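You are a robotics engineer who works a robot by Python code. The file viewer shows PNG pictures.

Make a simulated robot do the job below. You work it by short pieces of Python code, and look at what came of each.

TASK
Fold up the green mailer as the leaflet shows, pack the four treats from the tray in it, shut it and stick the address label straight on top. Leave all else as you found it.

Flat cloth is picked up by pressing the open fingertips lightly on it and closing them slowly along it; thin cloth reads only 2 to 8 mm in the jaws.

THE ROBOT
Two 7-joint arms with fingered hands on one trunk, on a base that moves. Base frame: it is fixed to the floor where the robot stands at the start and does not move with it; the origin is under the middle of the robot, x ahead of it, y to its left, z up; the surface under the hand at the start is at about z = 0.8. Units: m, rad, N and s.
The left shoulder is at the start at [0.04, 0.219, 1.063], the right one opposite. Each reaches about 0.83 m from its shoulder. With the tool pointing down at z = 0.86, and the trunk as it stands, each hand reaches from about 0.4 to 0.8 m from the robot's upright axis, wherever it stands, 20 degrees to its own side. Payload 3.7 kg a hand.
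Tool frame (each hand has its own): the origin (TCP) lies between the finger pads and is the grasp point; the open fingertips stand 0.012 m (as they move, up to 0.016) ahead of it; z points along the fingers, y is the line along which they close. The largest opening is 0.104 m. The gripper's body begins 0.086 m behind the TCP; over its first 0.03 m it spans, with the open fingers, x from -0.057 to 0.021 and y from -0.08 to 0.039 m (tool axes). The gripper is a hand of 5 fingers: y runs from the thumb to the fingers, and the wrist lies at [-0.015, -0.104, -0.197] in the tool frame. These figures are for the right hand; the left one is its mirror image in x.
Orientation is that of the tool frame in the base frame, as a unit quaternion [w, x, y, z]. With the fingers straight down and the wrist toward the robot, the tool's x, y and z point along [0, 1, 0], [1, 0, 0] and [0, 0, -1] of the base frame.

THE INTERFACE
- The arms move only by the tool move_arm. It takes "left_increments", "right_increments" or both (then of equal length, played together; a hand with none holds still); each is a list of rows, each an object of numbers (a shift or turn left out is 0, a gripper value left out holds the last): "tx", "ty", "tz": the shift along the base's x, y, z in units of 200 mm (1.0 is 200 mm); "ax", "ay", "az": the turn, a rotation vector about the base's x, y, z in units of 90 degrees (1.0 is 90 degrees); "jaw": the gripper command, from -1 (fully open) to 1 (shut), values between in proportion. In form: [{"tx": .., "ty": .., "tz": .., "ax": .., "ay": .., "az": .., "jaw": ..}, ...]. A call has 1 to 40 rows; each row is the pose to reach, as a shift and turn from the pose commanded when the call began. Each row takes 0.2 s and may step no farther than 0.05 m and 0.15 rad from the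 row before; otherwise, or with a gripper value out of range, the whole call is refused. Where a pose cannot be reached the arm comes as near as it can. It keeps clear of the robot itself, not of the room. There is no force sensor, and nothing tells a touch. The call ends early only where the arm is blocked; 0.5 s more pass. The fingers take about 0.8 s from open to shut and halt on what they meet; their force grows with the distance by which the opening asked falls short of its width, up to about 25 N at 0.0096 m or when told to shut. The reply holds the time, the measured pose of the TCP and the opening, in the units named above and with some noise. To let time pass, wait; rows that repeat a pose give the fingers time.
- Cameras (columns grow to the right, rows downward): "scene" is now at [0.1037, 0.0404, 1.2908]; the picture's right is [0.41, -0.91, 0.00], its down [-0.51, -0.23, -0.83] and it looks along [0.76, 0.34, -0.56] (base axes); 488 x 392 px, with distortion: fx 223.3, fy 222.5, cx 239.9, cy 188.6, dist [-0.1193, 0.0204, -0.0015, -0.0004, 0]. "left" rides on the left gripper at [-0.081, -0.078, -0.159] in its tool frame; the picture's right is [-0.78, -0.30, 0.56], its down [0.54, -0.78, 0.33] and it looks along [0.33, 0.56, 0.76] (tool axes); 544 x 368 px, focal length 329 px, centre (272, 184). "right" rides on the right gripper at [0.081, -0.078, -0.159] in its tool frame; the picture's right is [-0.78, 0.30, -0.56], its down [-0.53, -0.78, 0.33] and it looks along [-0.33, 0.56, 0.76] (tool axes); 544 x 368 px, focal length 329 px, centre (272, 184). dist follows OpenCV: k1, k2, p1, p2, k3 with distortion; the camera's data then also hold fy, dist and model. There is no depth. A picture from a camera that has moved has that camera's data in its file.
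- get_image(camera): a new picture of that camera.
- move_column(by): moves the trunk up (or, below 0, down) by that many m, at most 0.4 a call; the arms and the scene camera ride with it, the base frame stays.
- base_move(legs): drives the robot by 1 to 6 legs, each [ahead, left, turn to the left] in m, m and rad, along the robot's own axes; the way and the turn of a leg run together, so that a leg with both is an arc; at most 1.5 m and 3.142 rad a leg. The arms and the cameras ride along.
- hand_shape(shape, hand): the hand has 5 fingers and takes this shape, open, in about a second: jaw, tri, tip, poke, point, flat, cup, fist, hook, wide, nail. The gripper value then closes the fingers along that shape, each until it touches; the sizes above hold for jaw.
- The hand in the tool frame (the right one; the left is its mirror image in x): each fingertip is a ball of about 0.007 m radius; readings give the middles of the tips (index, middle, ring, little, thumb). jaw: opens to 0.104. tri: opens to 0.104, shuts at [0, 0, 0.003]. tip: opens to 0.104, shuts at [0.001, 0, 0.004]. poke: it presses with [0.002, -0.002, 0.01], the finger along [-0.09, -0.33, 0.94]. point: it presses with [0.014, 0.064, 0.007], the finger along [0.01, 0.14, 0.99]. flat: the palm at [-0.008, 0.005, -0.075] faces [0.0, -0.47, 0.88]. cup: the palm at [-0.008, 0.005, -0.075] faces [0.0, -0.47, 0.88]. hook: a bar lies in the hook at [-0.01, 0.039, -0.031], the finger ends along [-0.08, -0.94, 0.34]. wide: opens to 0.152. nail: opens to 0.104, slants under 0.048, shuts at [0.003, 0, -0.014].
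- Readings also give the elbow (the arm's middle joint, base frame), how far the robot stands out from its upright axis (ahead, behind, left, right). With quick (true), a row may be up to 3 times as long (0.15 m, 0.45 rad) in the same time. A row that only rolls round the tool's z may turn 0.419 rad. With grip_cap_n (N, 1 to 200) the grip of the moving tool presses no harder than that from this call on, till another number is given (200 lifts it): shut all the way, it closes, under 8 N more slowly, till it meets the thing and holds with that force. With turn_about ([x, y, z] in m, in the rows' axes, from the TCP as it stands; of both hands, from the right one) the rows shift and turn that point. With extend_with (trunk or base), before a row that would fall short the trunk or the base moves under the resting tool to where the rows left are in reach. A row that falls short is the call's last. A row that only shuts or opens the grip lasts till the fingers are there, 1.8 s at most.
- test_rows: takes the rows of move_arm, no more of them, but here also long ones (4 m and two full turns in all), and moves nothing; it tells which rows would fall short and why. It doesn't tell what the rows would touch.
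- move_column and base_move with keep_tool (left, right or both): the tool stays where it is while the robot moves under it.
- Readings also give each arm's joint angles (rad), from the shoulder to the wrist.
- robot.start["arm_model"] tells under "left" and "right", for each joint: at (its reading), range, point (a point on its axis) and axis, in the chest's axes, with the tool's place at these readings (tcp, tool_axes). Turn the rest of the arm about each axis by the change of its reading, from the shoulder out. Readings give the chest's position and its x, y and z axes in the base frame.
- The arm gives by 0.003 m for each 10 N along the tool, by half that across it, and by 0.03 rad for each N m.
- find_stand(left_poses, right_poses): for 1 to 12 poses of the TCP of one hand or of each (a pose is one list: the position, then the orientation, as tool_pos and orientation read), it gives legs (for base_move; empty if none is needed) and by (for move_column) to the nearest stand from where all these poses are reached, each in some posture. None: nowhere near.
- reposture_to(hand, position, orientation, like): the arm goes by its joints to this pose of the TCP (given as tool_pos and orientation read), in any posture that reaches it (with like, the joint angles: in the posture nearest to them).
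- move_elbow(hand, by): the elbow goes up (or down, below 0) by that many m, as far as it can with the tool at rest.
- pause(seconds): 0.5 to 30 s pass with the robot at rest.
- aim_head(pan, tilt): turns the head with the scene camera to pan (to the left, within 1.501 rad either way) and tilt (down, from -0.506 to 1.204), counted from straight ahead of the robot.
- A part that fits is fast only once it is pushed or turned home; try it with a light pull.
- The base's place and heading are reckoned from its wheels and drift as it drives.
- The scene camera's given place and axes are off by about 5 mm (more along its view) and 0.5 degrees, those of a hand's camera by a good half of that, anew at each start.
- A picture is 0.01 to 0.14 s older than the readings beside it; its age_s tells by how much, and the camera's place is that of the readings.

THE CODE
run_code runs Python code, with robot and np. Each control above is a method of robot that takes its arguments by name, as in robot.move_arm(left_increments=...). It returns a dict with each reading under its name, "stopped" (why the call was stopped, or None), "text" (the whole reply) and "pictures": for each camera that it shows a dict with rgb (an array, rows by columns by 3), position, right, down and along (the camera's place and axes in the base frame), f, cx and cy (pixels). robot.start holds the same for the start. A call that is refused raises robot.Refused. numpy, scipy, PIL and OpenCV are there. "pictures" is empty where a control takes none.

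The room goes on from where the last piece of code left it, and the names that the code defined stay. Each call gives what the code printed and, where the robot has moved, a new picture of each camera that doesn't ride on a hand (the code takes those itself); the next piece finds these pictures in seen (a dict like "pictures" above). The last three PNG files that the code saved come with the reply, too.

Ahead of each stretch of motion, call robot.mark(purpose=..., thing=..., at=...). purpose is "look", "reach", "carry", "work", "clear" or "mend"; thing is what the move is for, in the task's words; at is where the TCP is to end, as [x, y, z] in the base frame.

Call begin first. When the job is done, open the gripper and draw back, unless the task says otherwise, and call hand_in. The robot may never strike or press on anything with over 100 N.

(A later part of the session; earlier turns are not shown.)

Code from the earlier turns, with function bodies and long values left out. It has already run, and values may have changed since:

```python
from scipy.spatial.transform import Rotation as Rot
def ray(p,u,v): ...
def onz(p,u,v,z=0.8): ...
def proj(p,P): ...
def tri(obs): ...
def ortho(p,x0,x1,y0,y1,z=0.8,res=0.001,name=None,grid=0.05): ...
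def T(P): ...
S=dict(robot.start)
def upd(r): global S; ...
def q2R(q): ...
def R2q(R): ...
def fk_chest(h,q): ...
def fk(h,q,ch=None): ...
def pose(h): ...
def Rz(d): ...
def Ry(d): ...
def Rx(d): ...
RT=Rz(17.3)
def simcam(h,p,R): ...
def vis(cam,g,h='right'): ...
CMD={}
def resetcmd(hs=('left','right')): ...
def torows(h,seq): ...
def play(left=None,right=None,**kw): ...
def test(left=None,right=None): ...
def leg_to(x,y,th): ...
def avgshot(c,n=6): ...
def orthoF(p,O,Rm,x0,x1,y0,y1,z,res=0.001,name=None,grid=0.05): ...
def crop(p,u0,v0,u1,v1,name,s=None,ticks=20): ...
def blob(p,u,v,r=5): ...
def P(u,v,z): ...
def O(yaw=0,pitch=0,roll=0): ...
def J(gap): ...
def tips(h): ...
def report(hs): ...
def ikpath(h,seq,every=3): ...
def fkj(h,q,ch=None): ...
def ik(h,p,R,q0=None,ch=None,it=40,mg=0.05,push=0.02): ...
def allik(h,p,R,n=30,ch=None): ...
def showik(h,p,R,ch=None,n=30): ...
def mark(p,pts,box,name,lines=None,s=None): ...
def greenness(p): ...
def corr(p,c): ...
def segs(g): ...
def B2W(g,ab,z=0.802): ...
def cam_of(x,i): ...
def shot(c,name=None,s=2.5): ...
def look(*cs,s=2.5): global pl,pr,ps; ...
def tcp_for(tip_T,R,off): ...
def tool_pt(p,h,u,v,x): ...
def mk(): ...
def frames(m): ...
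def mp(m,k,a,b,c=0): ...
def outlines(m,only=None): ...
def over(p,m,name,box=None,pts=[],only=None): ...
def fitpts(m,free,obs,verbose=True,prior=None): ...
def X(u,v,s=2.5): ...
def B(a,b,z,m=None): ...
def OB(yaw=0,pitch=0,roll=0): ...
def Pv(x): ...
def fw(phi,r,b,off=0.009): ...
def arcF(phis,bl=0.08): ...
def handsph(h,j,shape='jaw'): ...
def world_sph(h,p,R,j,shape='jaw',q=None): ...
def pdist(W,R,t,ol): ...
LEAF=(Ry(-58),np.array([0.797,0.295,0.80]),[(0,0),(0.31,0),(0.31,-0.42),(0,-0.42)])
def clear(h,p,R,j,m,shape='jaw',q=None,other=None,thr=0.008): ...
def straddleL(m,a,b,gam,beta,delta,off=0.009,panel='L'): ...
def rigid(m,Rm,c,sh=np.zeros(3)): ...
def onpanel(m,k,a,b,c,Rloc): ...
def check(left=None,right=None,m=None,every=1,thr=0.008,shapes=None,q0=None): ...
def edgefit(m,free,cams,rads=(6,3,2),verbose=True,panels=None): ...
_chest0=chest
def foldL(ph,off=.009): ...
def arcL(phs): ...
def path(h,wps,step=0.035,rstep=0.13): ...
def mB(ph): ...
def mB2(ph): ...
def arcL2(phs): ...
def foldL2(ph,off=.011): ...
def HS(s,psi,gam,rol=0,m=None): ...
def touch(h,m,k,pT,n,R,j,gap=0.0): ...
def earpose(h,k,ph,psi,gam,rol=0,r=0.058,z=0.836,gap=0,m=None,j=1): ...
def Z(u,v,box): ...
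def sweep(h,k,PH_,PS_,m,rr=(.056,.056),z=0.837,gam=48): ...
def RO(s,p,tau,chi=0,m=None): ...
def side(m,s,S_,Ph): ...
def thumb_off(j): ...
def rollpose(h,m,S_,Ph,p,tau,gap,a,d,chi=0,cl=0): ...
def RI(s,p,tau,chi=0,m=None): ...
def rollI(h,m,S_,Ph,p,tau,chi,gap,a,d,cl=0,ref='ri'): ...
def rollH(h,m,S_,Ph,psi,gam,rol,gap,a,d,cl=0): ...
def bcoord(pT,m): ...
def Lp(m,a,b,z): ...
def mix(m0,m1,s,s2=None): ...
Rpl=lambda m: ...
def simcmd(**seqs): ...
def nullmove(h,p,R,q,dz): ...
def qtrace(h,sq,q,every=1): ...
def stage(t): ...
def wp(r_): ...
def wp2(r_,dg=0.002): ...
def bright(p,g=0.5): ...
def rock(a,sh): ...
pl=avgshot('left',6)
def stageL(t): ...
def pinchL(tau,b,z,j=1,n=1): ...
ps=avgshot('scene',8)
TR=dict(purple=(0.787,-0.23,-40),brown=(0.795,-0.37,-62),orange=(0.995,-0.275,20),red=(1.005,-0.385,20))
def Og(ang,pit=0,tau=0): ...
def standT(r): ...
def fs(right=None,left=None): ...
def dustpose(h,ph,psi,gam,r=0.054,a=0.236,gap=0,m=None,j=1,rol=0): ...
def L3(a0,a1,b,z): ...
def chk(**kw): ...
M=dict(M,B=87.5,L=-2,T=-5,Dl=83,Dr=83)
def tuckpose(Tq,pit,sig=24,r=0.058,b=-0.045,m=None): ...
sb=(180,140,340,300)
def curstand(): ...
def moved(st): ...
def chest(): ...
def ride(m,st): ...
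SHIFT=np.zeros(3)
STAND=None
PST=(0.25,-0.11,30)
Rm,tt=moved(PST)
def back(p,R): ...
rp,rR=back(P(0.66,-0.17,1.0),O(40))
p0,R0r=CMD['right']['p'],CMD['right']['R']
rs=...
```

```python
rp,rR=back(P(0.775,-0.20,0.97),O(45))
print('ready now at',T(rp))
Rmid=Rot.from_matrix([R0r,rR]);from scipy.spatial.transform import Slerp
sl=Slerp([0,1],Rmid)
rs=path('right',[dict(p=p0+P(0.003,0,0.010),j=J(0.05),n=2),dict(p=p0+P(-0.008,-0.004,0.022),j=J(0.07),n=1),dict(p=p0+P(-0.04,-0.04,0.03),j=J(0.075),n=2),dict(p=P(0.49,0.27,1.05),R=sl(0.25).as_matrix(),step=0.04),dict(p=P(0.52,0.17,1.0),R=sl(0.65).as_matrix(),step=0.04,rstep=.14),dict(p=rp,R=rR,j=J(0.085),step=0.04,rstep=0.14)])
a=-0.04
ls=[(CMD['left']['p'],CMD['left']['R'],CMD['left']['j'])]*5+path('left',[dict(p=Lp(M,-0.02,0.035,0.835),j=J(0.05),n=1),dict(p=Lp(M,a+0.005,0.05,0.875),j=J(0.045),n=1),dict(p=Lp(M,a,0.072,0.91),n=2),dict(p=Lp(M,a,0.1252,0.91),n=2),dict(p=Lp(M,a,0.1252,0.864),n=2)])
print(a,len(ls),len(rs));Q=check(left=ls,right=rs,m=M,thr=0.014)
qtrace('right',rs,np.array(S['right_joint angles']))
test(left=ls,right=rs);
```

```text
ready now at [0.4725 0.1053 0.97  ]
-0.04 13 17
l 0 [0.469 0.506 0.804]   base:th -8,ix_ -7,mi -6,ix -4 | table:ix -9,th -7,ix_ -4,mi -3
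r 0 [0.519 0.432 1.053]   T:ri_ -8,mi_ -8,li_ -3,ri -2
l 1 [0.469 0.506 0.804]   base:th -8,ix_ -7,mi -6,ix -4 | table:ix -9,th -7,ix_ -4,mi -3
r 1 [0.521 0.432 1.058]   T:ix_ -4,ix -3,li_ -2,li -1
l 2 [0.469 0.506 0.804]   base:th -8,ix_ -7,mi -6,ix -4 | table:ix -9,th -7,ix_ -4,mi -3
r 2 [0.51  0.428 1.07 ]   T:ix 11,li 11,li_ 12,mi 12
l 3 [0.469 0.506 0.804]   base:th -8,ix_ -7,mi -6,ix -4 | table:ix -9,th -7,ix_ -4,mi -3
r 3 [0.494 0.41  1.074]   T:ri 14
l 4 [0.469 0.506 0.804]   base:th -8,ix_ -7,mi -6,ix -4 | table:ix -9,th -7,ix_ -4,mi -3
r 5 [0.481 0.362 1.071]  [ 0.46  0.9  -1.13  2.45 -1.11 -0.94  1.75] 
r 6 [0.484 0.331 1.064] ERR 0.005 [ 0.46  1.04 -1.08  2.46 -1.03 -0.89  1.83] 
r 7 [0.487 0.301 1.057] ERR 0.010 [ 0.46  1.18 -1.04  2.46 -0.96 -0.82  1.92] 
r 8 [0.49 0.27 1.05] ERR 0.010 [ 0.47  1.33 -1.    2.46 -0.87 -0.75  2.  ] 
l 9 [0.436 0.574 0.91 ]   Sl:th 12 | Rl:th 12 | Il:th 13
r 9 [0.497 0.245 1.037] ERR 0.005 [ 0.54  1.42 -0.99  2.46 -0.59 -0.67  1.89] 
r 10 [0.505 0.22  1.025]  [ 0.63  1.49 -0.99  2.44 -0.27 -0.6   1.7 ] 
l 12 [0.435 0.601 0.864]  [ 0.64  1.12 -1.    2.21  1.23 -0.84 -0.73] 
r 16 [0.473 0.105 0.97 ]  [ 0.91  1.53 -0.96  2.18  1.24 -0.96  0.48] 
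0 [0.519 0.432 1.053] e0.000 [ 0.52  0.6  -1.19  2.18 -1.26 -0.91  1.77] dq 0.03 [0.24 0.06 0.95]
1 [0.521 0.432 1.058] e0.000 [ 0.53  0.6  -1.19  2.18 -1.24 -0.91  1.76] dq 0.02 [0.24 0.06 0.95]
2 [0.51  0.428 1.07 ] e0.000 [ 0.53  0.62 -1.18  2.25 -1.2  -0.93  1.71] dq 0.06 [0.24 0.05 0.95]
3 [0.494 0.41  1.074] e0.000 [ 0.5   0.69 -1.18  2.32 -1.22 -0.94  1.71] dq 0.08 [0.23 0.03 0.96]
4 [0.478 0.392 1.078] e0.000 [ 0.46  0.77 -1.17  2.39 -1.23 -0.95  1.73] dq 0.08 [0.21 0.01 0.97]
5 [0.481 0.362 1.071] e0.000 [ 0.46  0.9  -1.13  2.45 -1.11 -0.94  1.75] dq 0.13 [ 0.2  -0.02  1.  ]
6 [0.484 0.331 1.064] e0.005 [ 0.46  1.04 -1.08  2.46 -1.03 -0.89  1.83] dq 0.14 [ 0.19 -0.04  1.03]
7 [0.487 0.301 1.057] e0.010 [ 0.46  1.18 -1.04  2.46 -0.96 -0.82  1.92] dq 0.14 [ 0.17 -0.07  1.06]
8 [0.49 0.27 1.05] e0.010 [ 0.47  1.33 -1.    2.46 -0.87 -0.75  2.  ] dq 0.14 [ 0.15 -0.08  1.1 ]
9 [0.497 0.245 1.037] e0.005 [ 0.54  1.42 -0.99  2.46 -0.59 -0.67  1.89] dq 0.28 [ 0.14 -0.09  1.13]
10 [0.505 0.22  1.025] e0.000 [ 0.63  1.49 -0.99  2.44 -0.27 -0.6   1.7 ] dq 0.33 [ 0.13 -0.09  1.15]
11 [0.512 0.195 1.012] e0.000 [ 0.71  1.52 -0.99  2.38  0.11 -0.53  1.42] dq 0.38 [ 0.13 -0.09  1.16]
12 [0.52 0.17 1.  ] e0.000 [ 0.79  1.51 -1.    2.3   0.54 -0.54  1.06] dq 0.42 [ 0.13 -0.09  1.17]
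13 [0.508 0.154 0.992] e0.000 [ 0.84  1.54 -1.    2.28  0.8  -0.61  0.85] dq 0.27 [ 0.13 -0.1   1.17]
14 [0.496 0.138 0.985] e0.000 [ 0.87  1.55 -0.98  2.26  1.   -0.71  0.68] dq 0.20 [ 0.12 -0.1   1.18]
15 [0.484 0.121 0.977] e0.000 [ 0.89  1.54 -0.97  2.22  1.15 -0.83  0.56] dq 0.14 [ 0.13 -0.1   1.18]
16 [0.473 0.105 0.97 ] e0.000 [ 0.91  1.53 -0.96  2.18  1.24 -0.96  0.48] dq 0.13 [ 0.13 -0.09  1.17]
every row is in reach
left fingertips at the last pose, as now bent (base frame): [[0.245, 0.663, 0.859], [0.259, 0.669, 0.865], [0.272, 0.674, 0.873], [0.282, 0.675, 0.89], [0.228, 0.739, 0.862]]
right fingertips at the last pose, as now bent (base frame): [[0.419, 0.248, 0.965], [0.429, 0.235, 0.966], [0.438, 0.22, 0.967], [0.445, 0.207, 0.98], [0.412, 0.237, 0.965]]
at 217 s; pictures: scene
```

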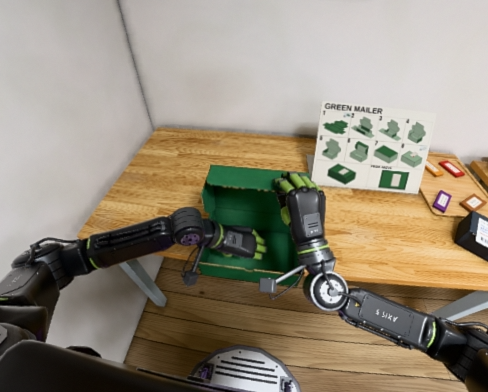

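```python
rs=path('right',[dict(p=p0+P(0.003,0,0.010),j=J(0.05),n=2),dict(p=p0+P(-0.008,-0.004,0.022),j=J(0.07),n=1),dict(p=p0+P(-0.038,-0.04,0.03),j=J(0.075),n=2),dict(p=P(0.492,0.33,1.065),R=sl(0.1).as_matrix(),n=2),dict(p=P(0.515,0.26,1.04),R=sl(0.28).as_matrix(),n=2),dict(p=P(0.52,0.17,1.0),R=sl(0.65).as_matrix(),step=0.04,rstep=.14),dict(p=rp,R=rR,j=J(0.085),step=0.04,rstep=0.14)])
Q,txt=chk(right=rs,m=M,thr=0.012)
bad=[l for l in txt.split('\n') if l and int(l.split()[1])>3 and ('ERR' in l or ':' in l)]
print(bad)
if not bad:
    robot.mark(purpose='reach',thing='left wall of the mailer (right hand lets go of the tuck)',at=[float(x) for x in ls[-1][0]])
    play(left=ls,right=rs)
    look('left','right','scene')
```

```text
r 0 [0.519 0.432 1.053]   T:ri_ -8,mi_ -8,li_ -3,ri -2
r 1 [0.521 0.432 1.058]   T:ix_ -4,ix -3,li_ -2,li -1
r 2 [0.51  0.428 1.07 ]   T:ix 11,li 11,li_ 12,mi 12
r 5 [0.486 0.361 1.071]  [ 0.47  0.9  -1.12  2.43 -1.13 -0.93  1.78] 
r 6 [0.492 0.33  1.065]  [ 0.47  1.03 -1.08  2.45 -1.05 -0.89  1.84] 
r 7 [0.503 0.295 1.052]  [ 0.5   1.18 -1.05  2.45 -0.88 -0.82  1.88] 
r 8 [0.515 0.26  1.04 ]  [ 0.55  1.31 -1.02  2.42 -0.71 -0.72  1.9 ] 
r 9 [0.516 0.237 1.03 ]  [ 0.62  1.4  -1.03  2.42 -0.48 -0.65  1.81] 
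r 10 [0.517 0.215 1.02 ]  [ 0.7   1.46 -1.04  2.4  -0.2  -0.57  1.65] 
r 16 [0.473 0.105 0.97 ]  [ 0.98  1.53 -1.03  2.18  1.25 -0.96  0.48] 

[]
left T [0.4338 0.6031 0.8646] err mm [-1.6  2.3  0.6] rot [0.1 0.2 0. ] gap 0.0416 q [ 0.63  1.13 -0.98  2.23  1.22 -0.85 -0.72] elb [0.2  0.94 1.07]
    index [0.4306 0.5744 0.8598] thumb [0.4348 0.6342 0.8617] tool [-0.0051, 0.0286, 0.0032] [0.0005, -0.0311, 0.0033]
right T [0.4732 0.1047 0.9676] err mm [ 0.7 -0.6 -2.4] rot [0.  0.3 0.1] gap 0.0845 q [ 0.92  1.54 -0.97  2.19  1.25 -0.95  0.47] elb [ 0.13 -0.09  1.18]
    index [0.5194 0.123  0.9627] thumb [0.4241 0.0917 0.964 ] tool [0.0059, 0.0493, 0.0046] [0.0, -0.0508, 0.0039]
at 221 s; pictures: scene, left.png, right.png, scene.png
```

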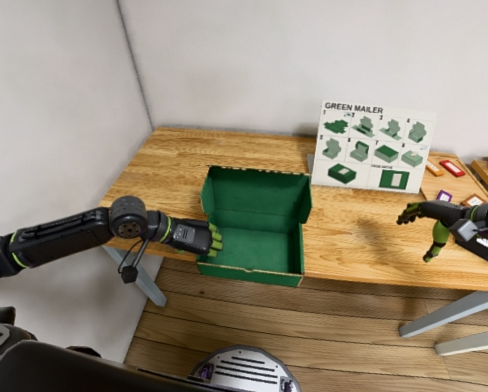

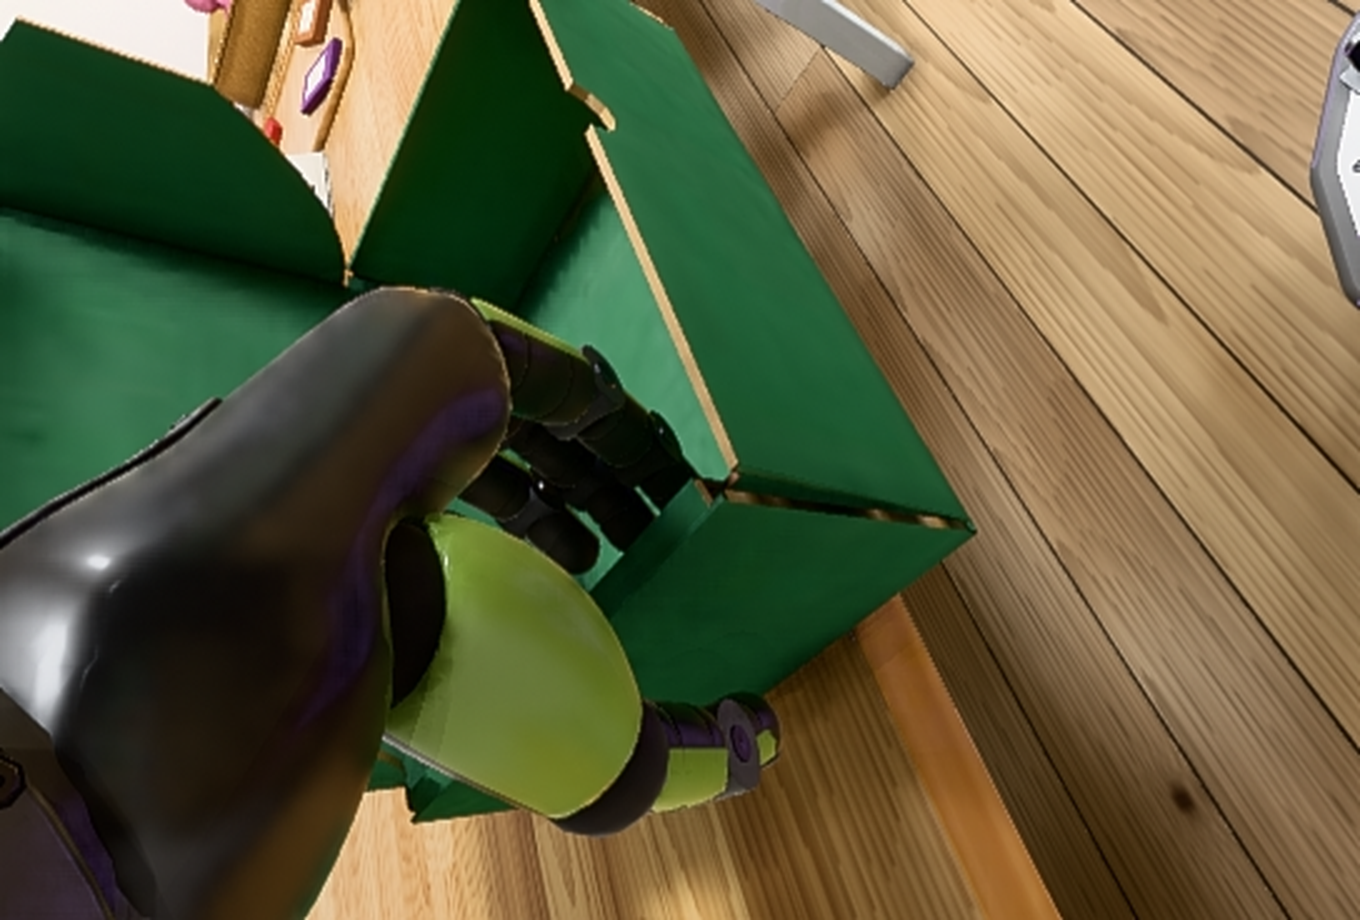

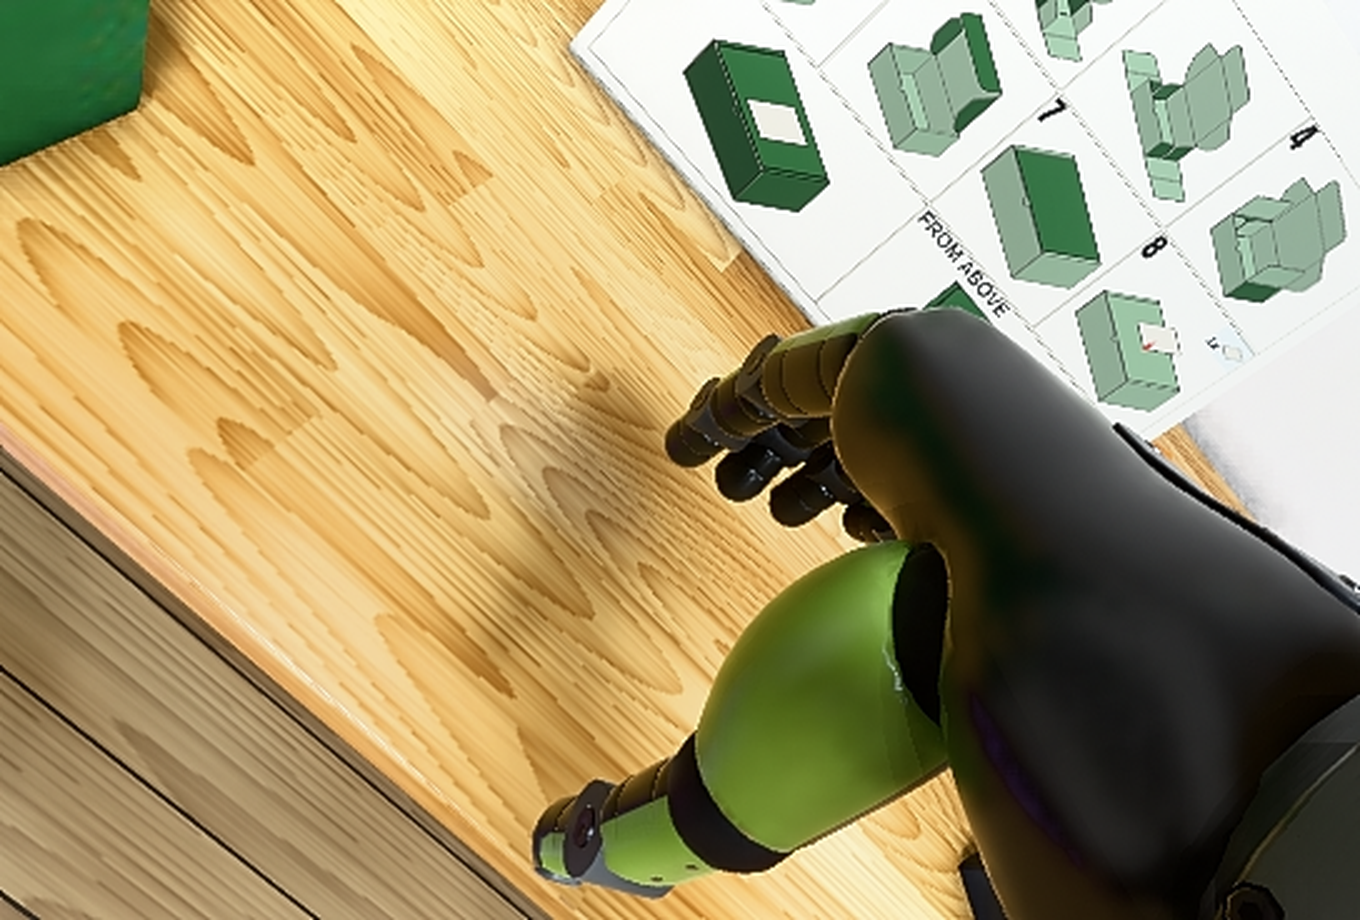

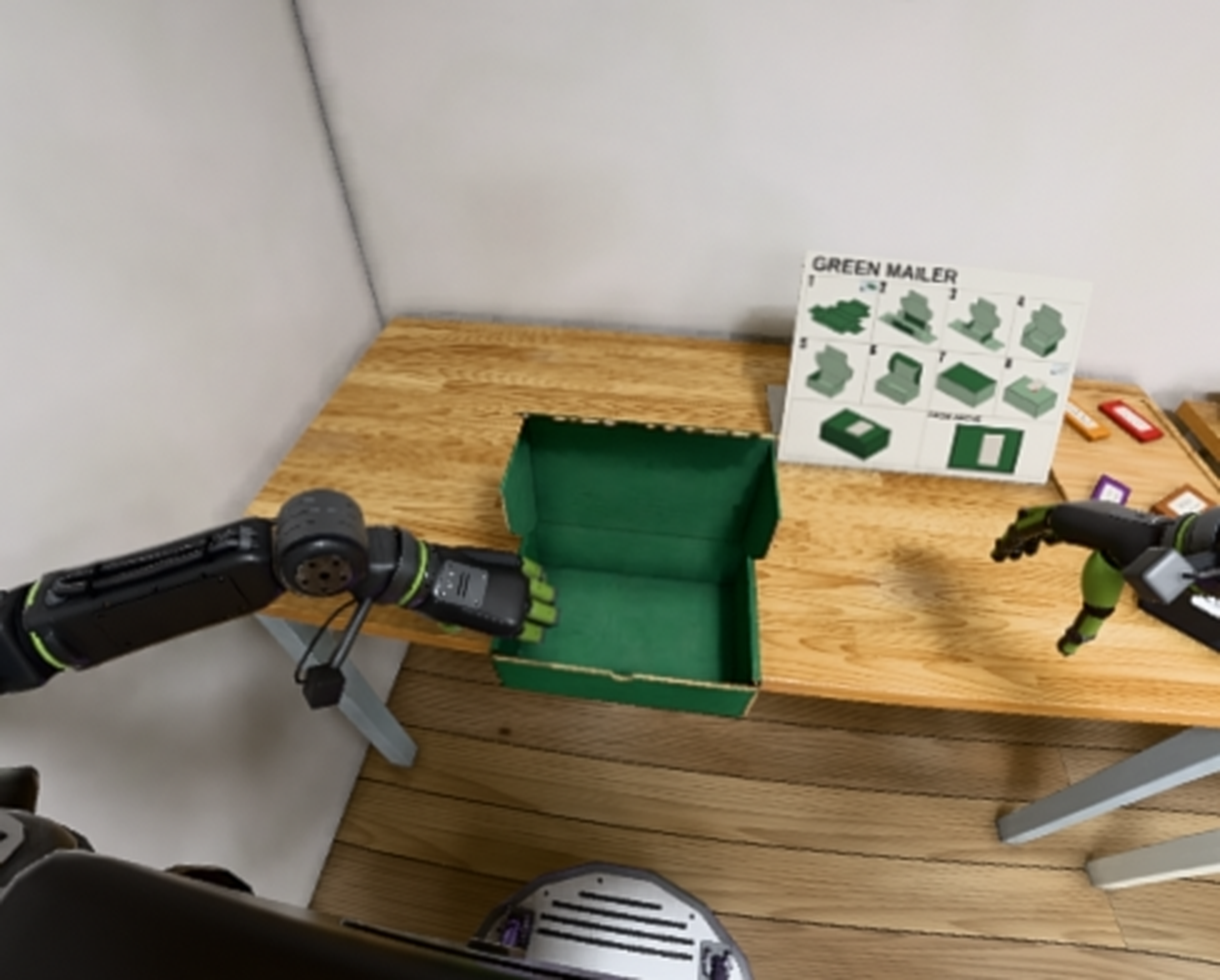

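```python
PR_LEAF=avgshot('right',8)
crop(PR_LEAF,400,100,520,180,'c1');crop(PR_LEAF,260,0,420,110,'c2')
M['T']=57
x,y,_=P(PST[0],PST[1],0);leg=leg_to(x,y,np.radians(PST[2]+17.3));print(leg)
qR=np.array(S['right_joint angles']);nR,WRr,rR_=world_sph('right',CMD['right']['p'],CMD['right']['R'],CMD['right']['j'],'jaw',qR)
s0=curstand()
for f in np.linspace(0,1,9):
    st,hd,_=standT(dict(legs=[list(np.array(leg)*f)]));st=(st[0],st[1],hd);Rm_,t_=moved(st);m=ride(M,st)
    Wr=((WRr@RT.T)@Rm_.T+t_)@RT;Wb=np.vstack(outlines(m))
    print(np.round(st,3),'box',np.round([m['u'],m['v']],3),'box-leaf %.3f'%pdist(Wb,*LEAF).min(),'hand-leaf %.3f'%(pdist(Wr,*LEAF)-rR_).min(),'low %.3f'%(Wr[:,2]-rR_).min(),'leg %.3f'%(np.hypot(st[0]-0.473,st[1]+0.41)-0.331))
over(pl,M,'o1')
```

```text
[0.03662695103144443, -0.5935381762155982, 0.5285407361933179]
[ 0.065  0.448 -0.3  ] box [0.478 0.476] box-leaf 0.240 hand-leaf 0.311 low 0.959 leg 0.619
[0.071 0.374 3.5  ] box [0.481 0.43 ] box-leaf 0.222 hand-leaf 0.287 low 0.959 leg 0.550
[0.083 0.3   7.3  ] box [0.489 0.383] box-leaf 0.207 hand-leaf 0.259 low 0.959 leg 0.479
[ 0.099  0.228 11.1  ] box [0.498 0.338] box-leaf 0.190 hand-leaf 0.230 low 0.959 leg 0.409
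[ 0.12   0.157 14.9  ] box [0.511 0.293] box-leaf 0.170 hand-leaf 0.199 low 0.959 leg 0.337
[ 0.146  0.087 18.6  ] box [0.528 0.248] box-leaf 0.147 hand-leaf 0.166 low 0.959 leg 0.264
[ 0.176  0.019 22.4  ] box [0.546 0.205] box-leaf 0.123 hand-leaf 0.131 low 0.959 leg 0.191
[ 0.211 -0.047 26.2  ] box [0.568 0.163] box-leaf 0.096 hand-leaf 0.100 low 0.959 leg 0.117
[ 0.25 -0.11 30.  ] box [0.592 0.123] box-leaf 0.067 hand-leaf 0.078 low 0.959 leg 0.043
at 221 s; pictures: c1.png, c2.png, o1.png
```

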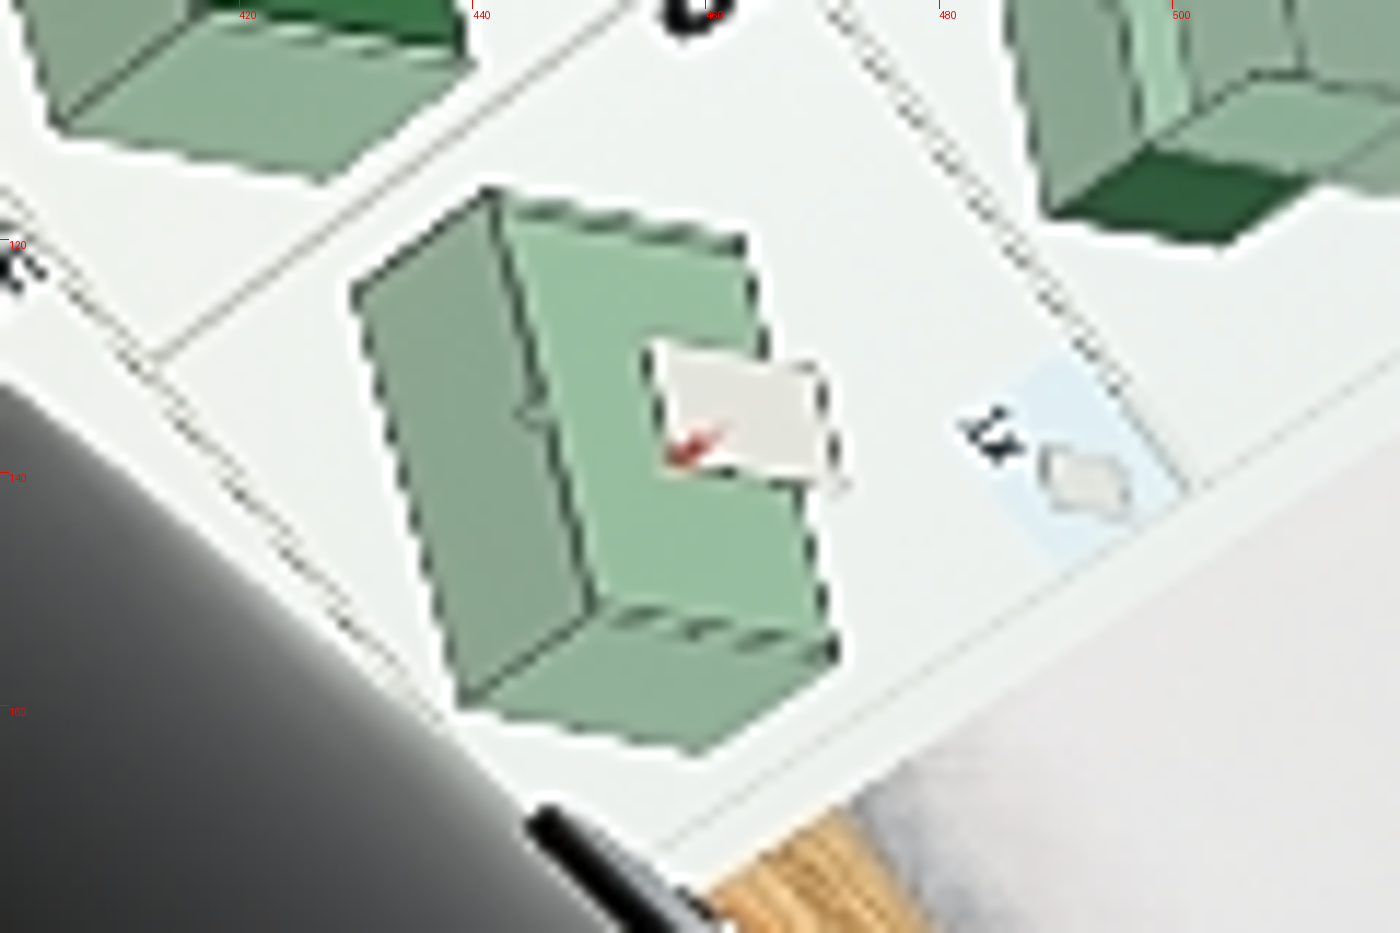

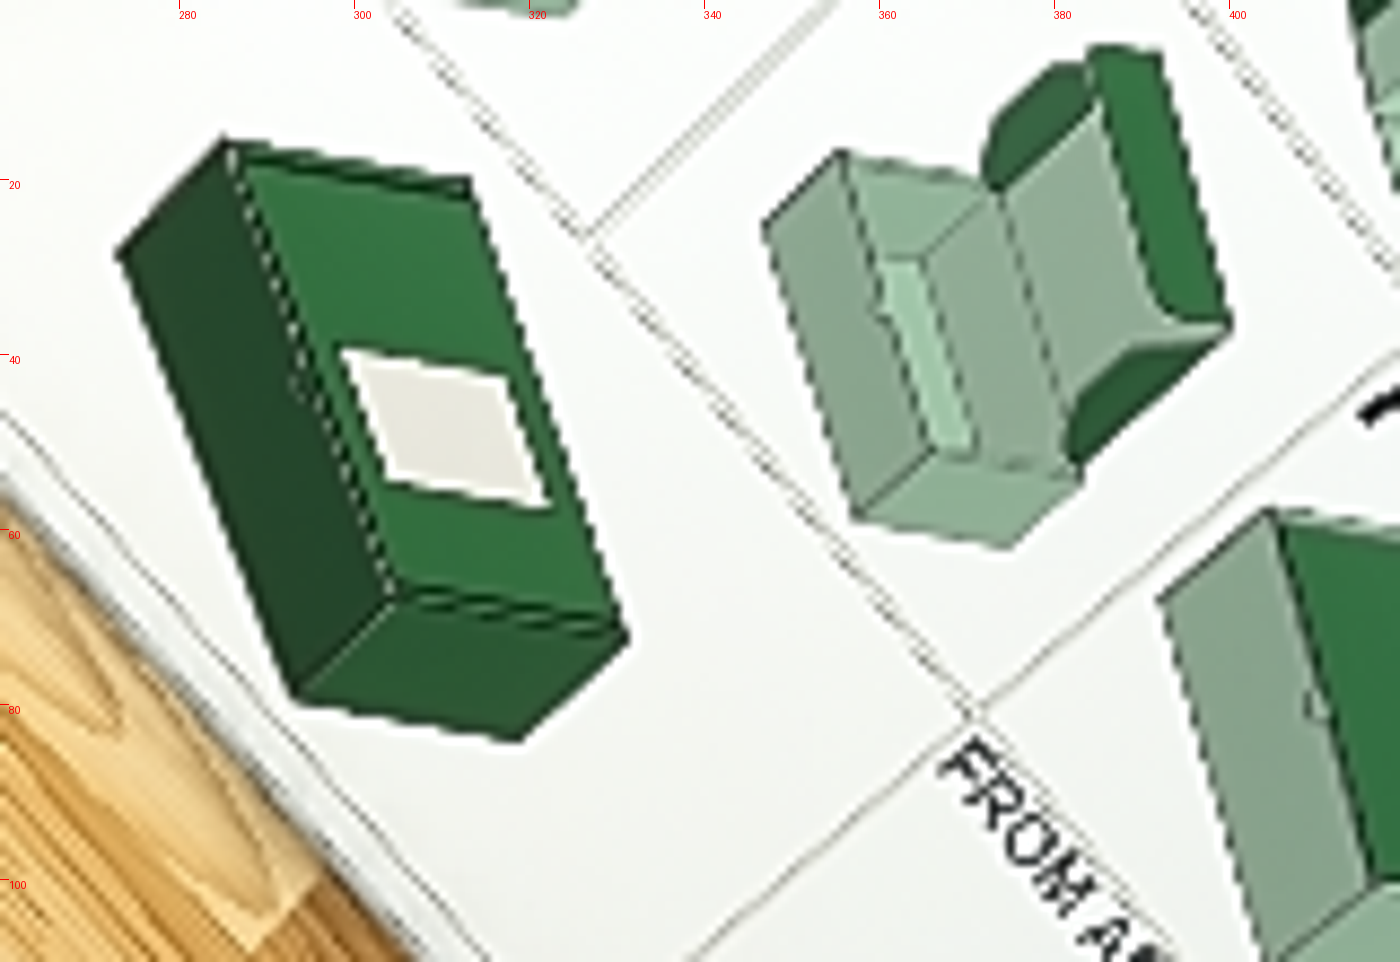

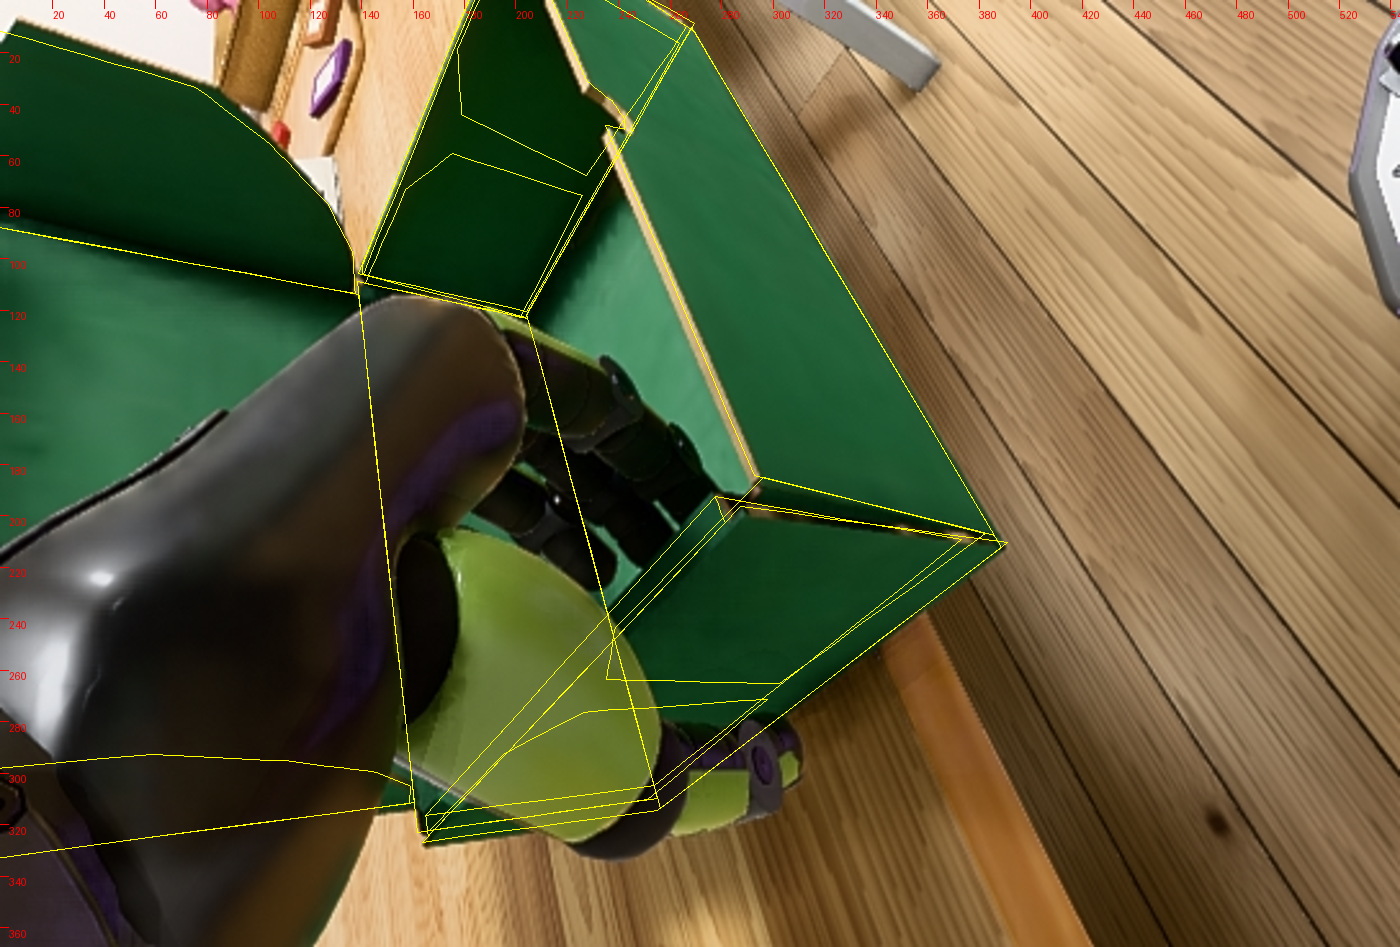

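```python
robot.mark(purpose='reach',thing='left wall of the mailer',at=[float(x) for x in CMD['left']['p']])
play(left=[(CMD['left']['p'],CMD['left']['R'],J(0.0))],grip_cap_n=15)
print(S['left_fingertips'])
look('left');over(pl,M,'o1')
```

```text
left T [0.4336 0.6028 0.8643] err mm [-1.8  2.1  0.3] rot [ 0.2  0.3 -0.1] gap 0.004 q [ 0.63  1.13 -0.99  2.23  1.22 -0.85 -0.72] elb [0.2  0.94 1.07]
    index [0.4304 0.5922 0.8584] thumb [0.4335 0.6127 0.8614] tool [-0.0051, 0.0106, 0.0044] [-0.0009, -0.0099, 0.0028]
[[-0.0051, 0.0106, 0.0044], [0.0097, 0.0086, 0.0036], [0.0282, 0.007, 0.0014], [0.0431, 0.0047, -0.012], [-0.0009, -0.0099, 0.0028]]
at 223 s; pictures: scene, left.png, o1.png
```

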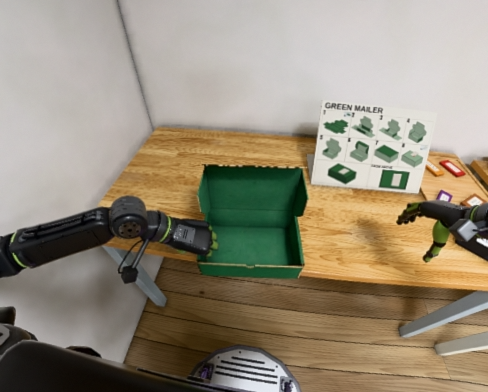

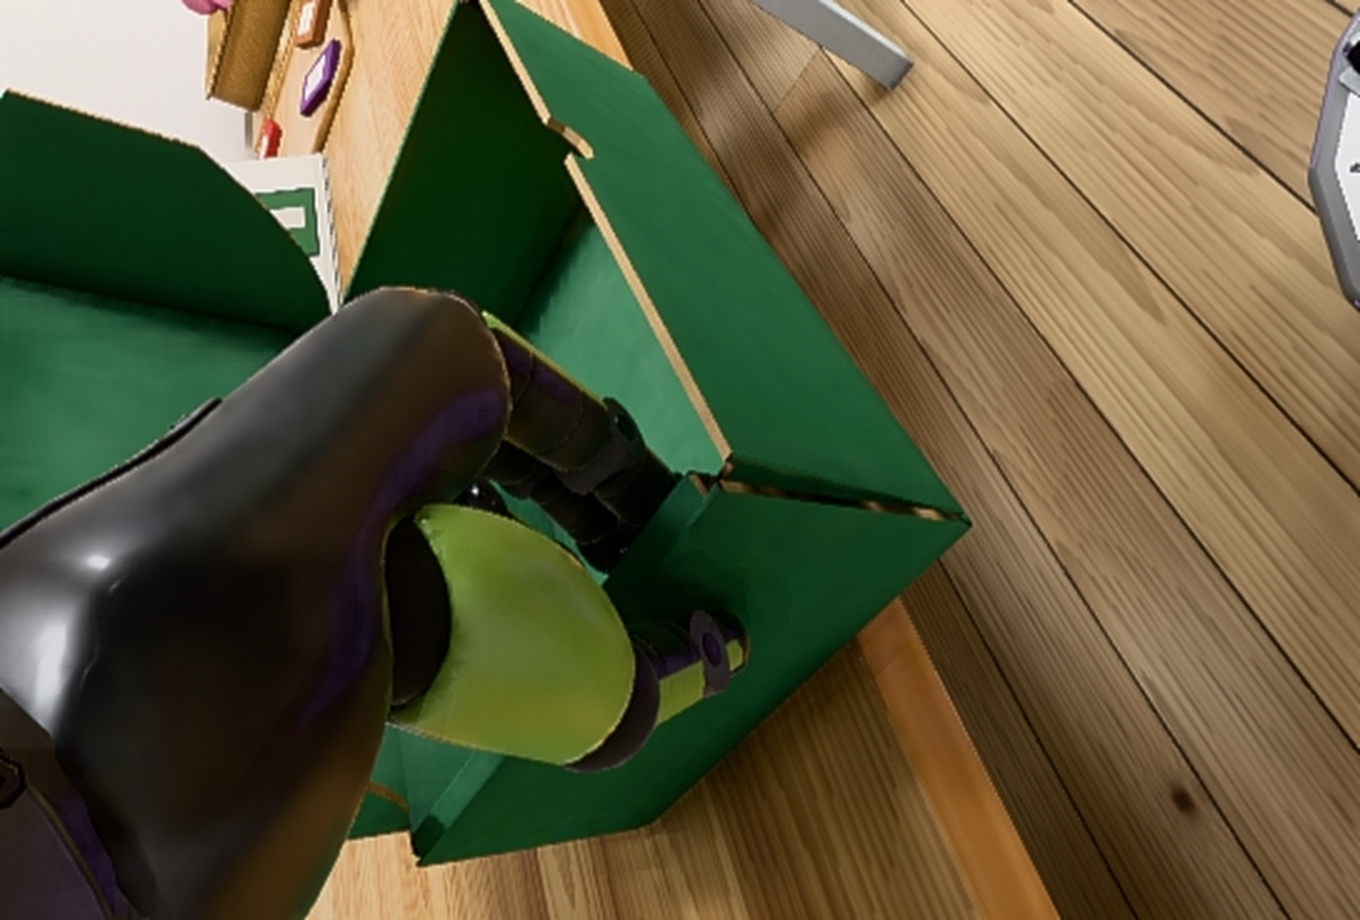

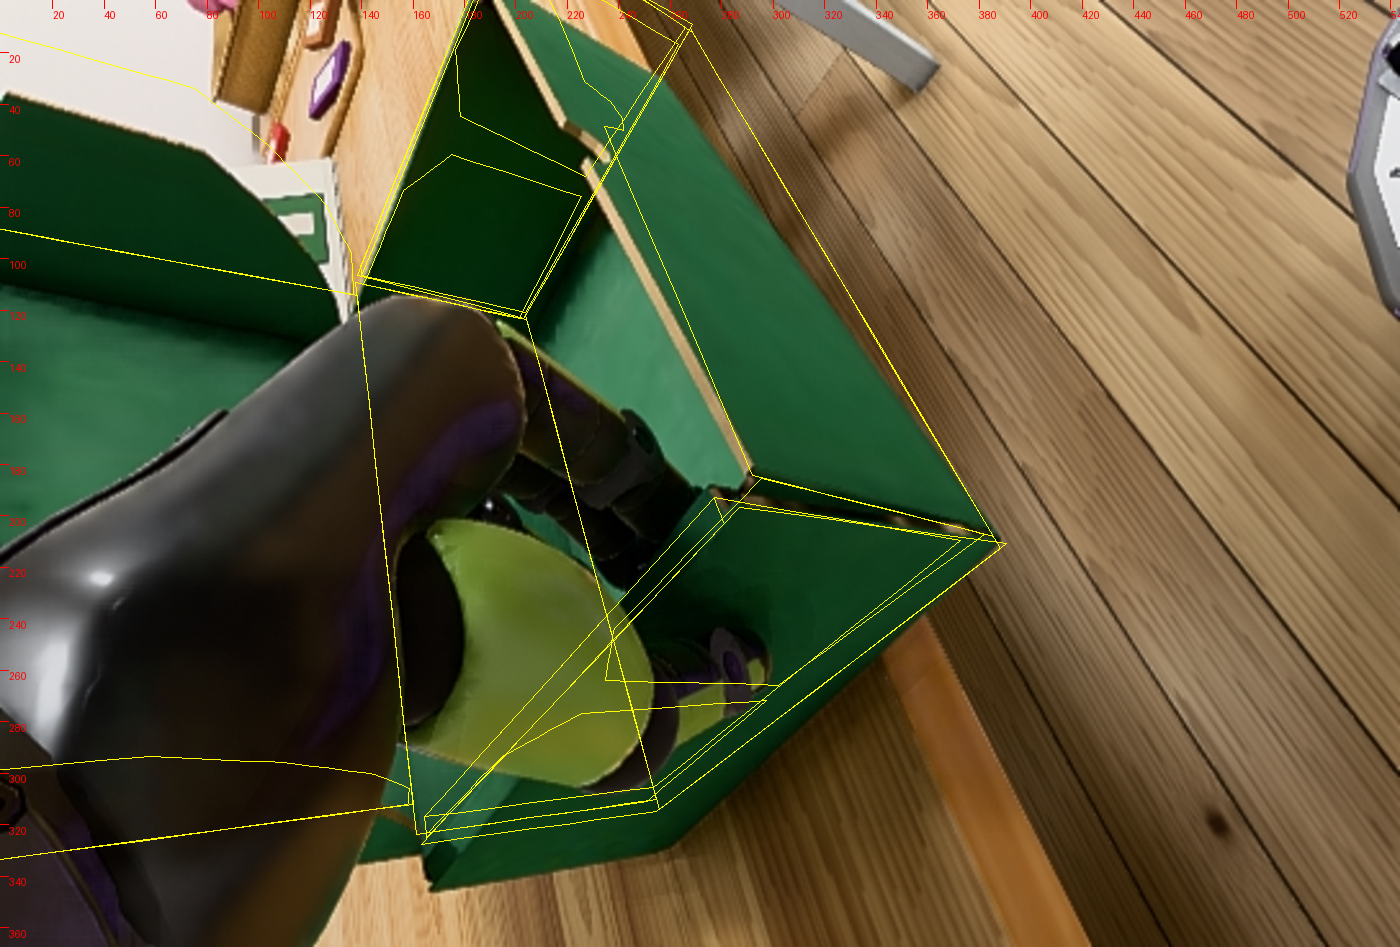

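```python
fbx=(0,0,544,368)
obs=[(pl,'base',-0.081,0.129,*Z(997,536,fbx)),(pl,'base',0.081,0.129,*Z(672,847,fbx)),(pl,'base',-0.081,-0.129,*Z(659,75,fbx)),(pl,'F',-0.1643,0.1255,*Z(749,470,fbx)),(pl,'F',-0.1643,0.011,*Z(587,161,fbx)),(pl,'F',-0.1643,-0.011,*Z(566,124,fbx))]
m=fitpts(M,['u','v','th','F'],obs)
m2=fitpts(M,['u','v','th','F','z','roll','tilt'],obs)
look('scene');over(ps,m,'o1',sb);over(pl,m,'o2')
```

```text
{'u': 0.4881, 'v': 0.483, 'th': 6.3372, 'F': 86.0577} [ 1.4  1.7  0.2 -0.1  1.   1.  -0.8 -0.4 -1.8 -0.8 -1.6 -1.5]
{'u': 0.4891, 'v': 0.4815, 'th': 6.3242, 'F': 86.5358, 'z': 0.8014, 'roll': -0.307, 'tilt': -0.47} [ 0.9  1.  -0.3 -1.5  0.7  1.2  0.4 -0.3 -1.   0.2 -0.9 -0.5]
at 223 s; pictures: scene.png, o1.png, o2.png
```

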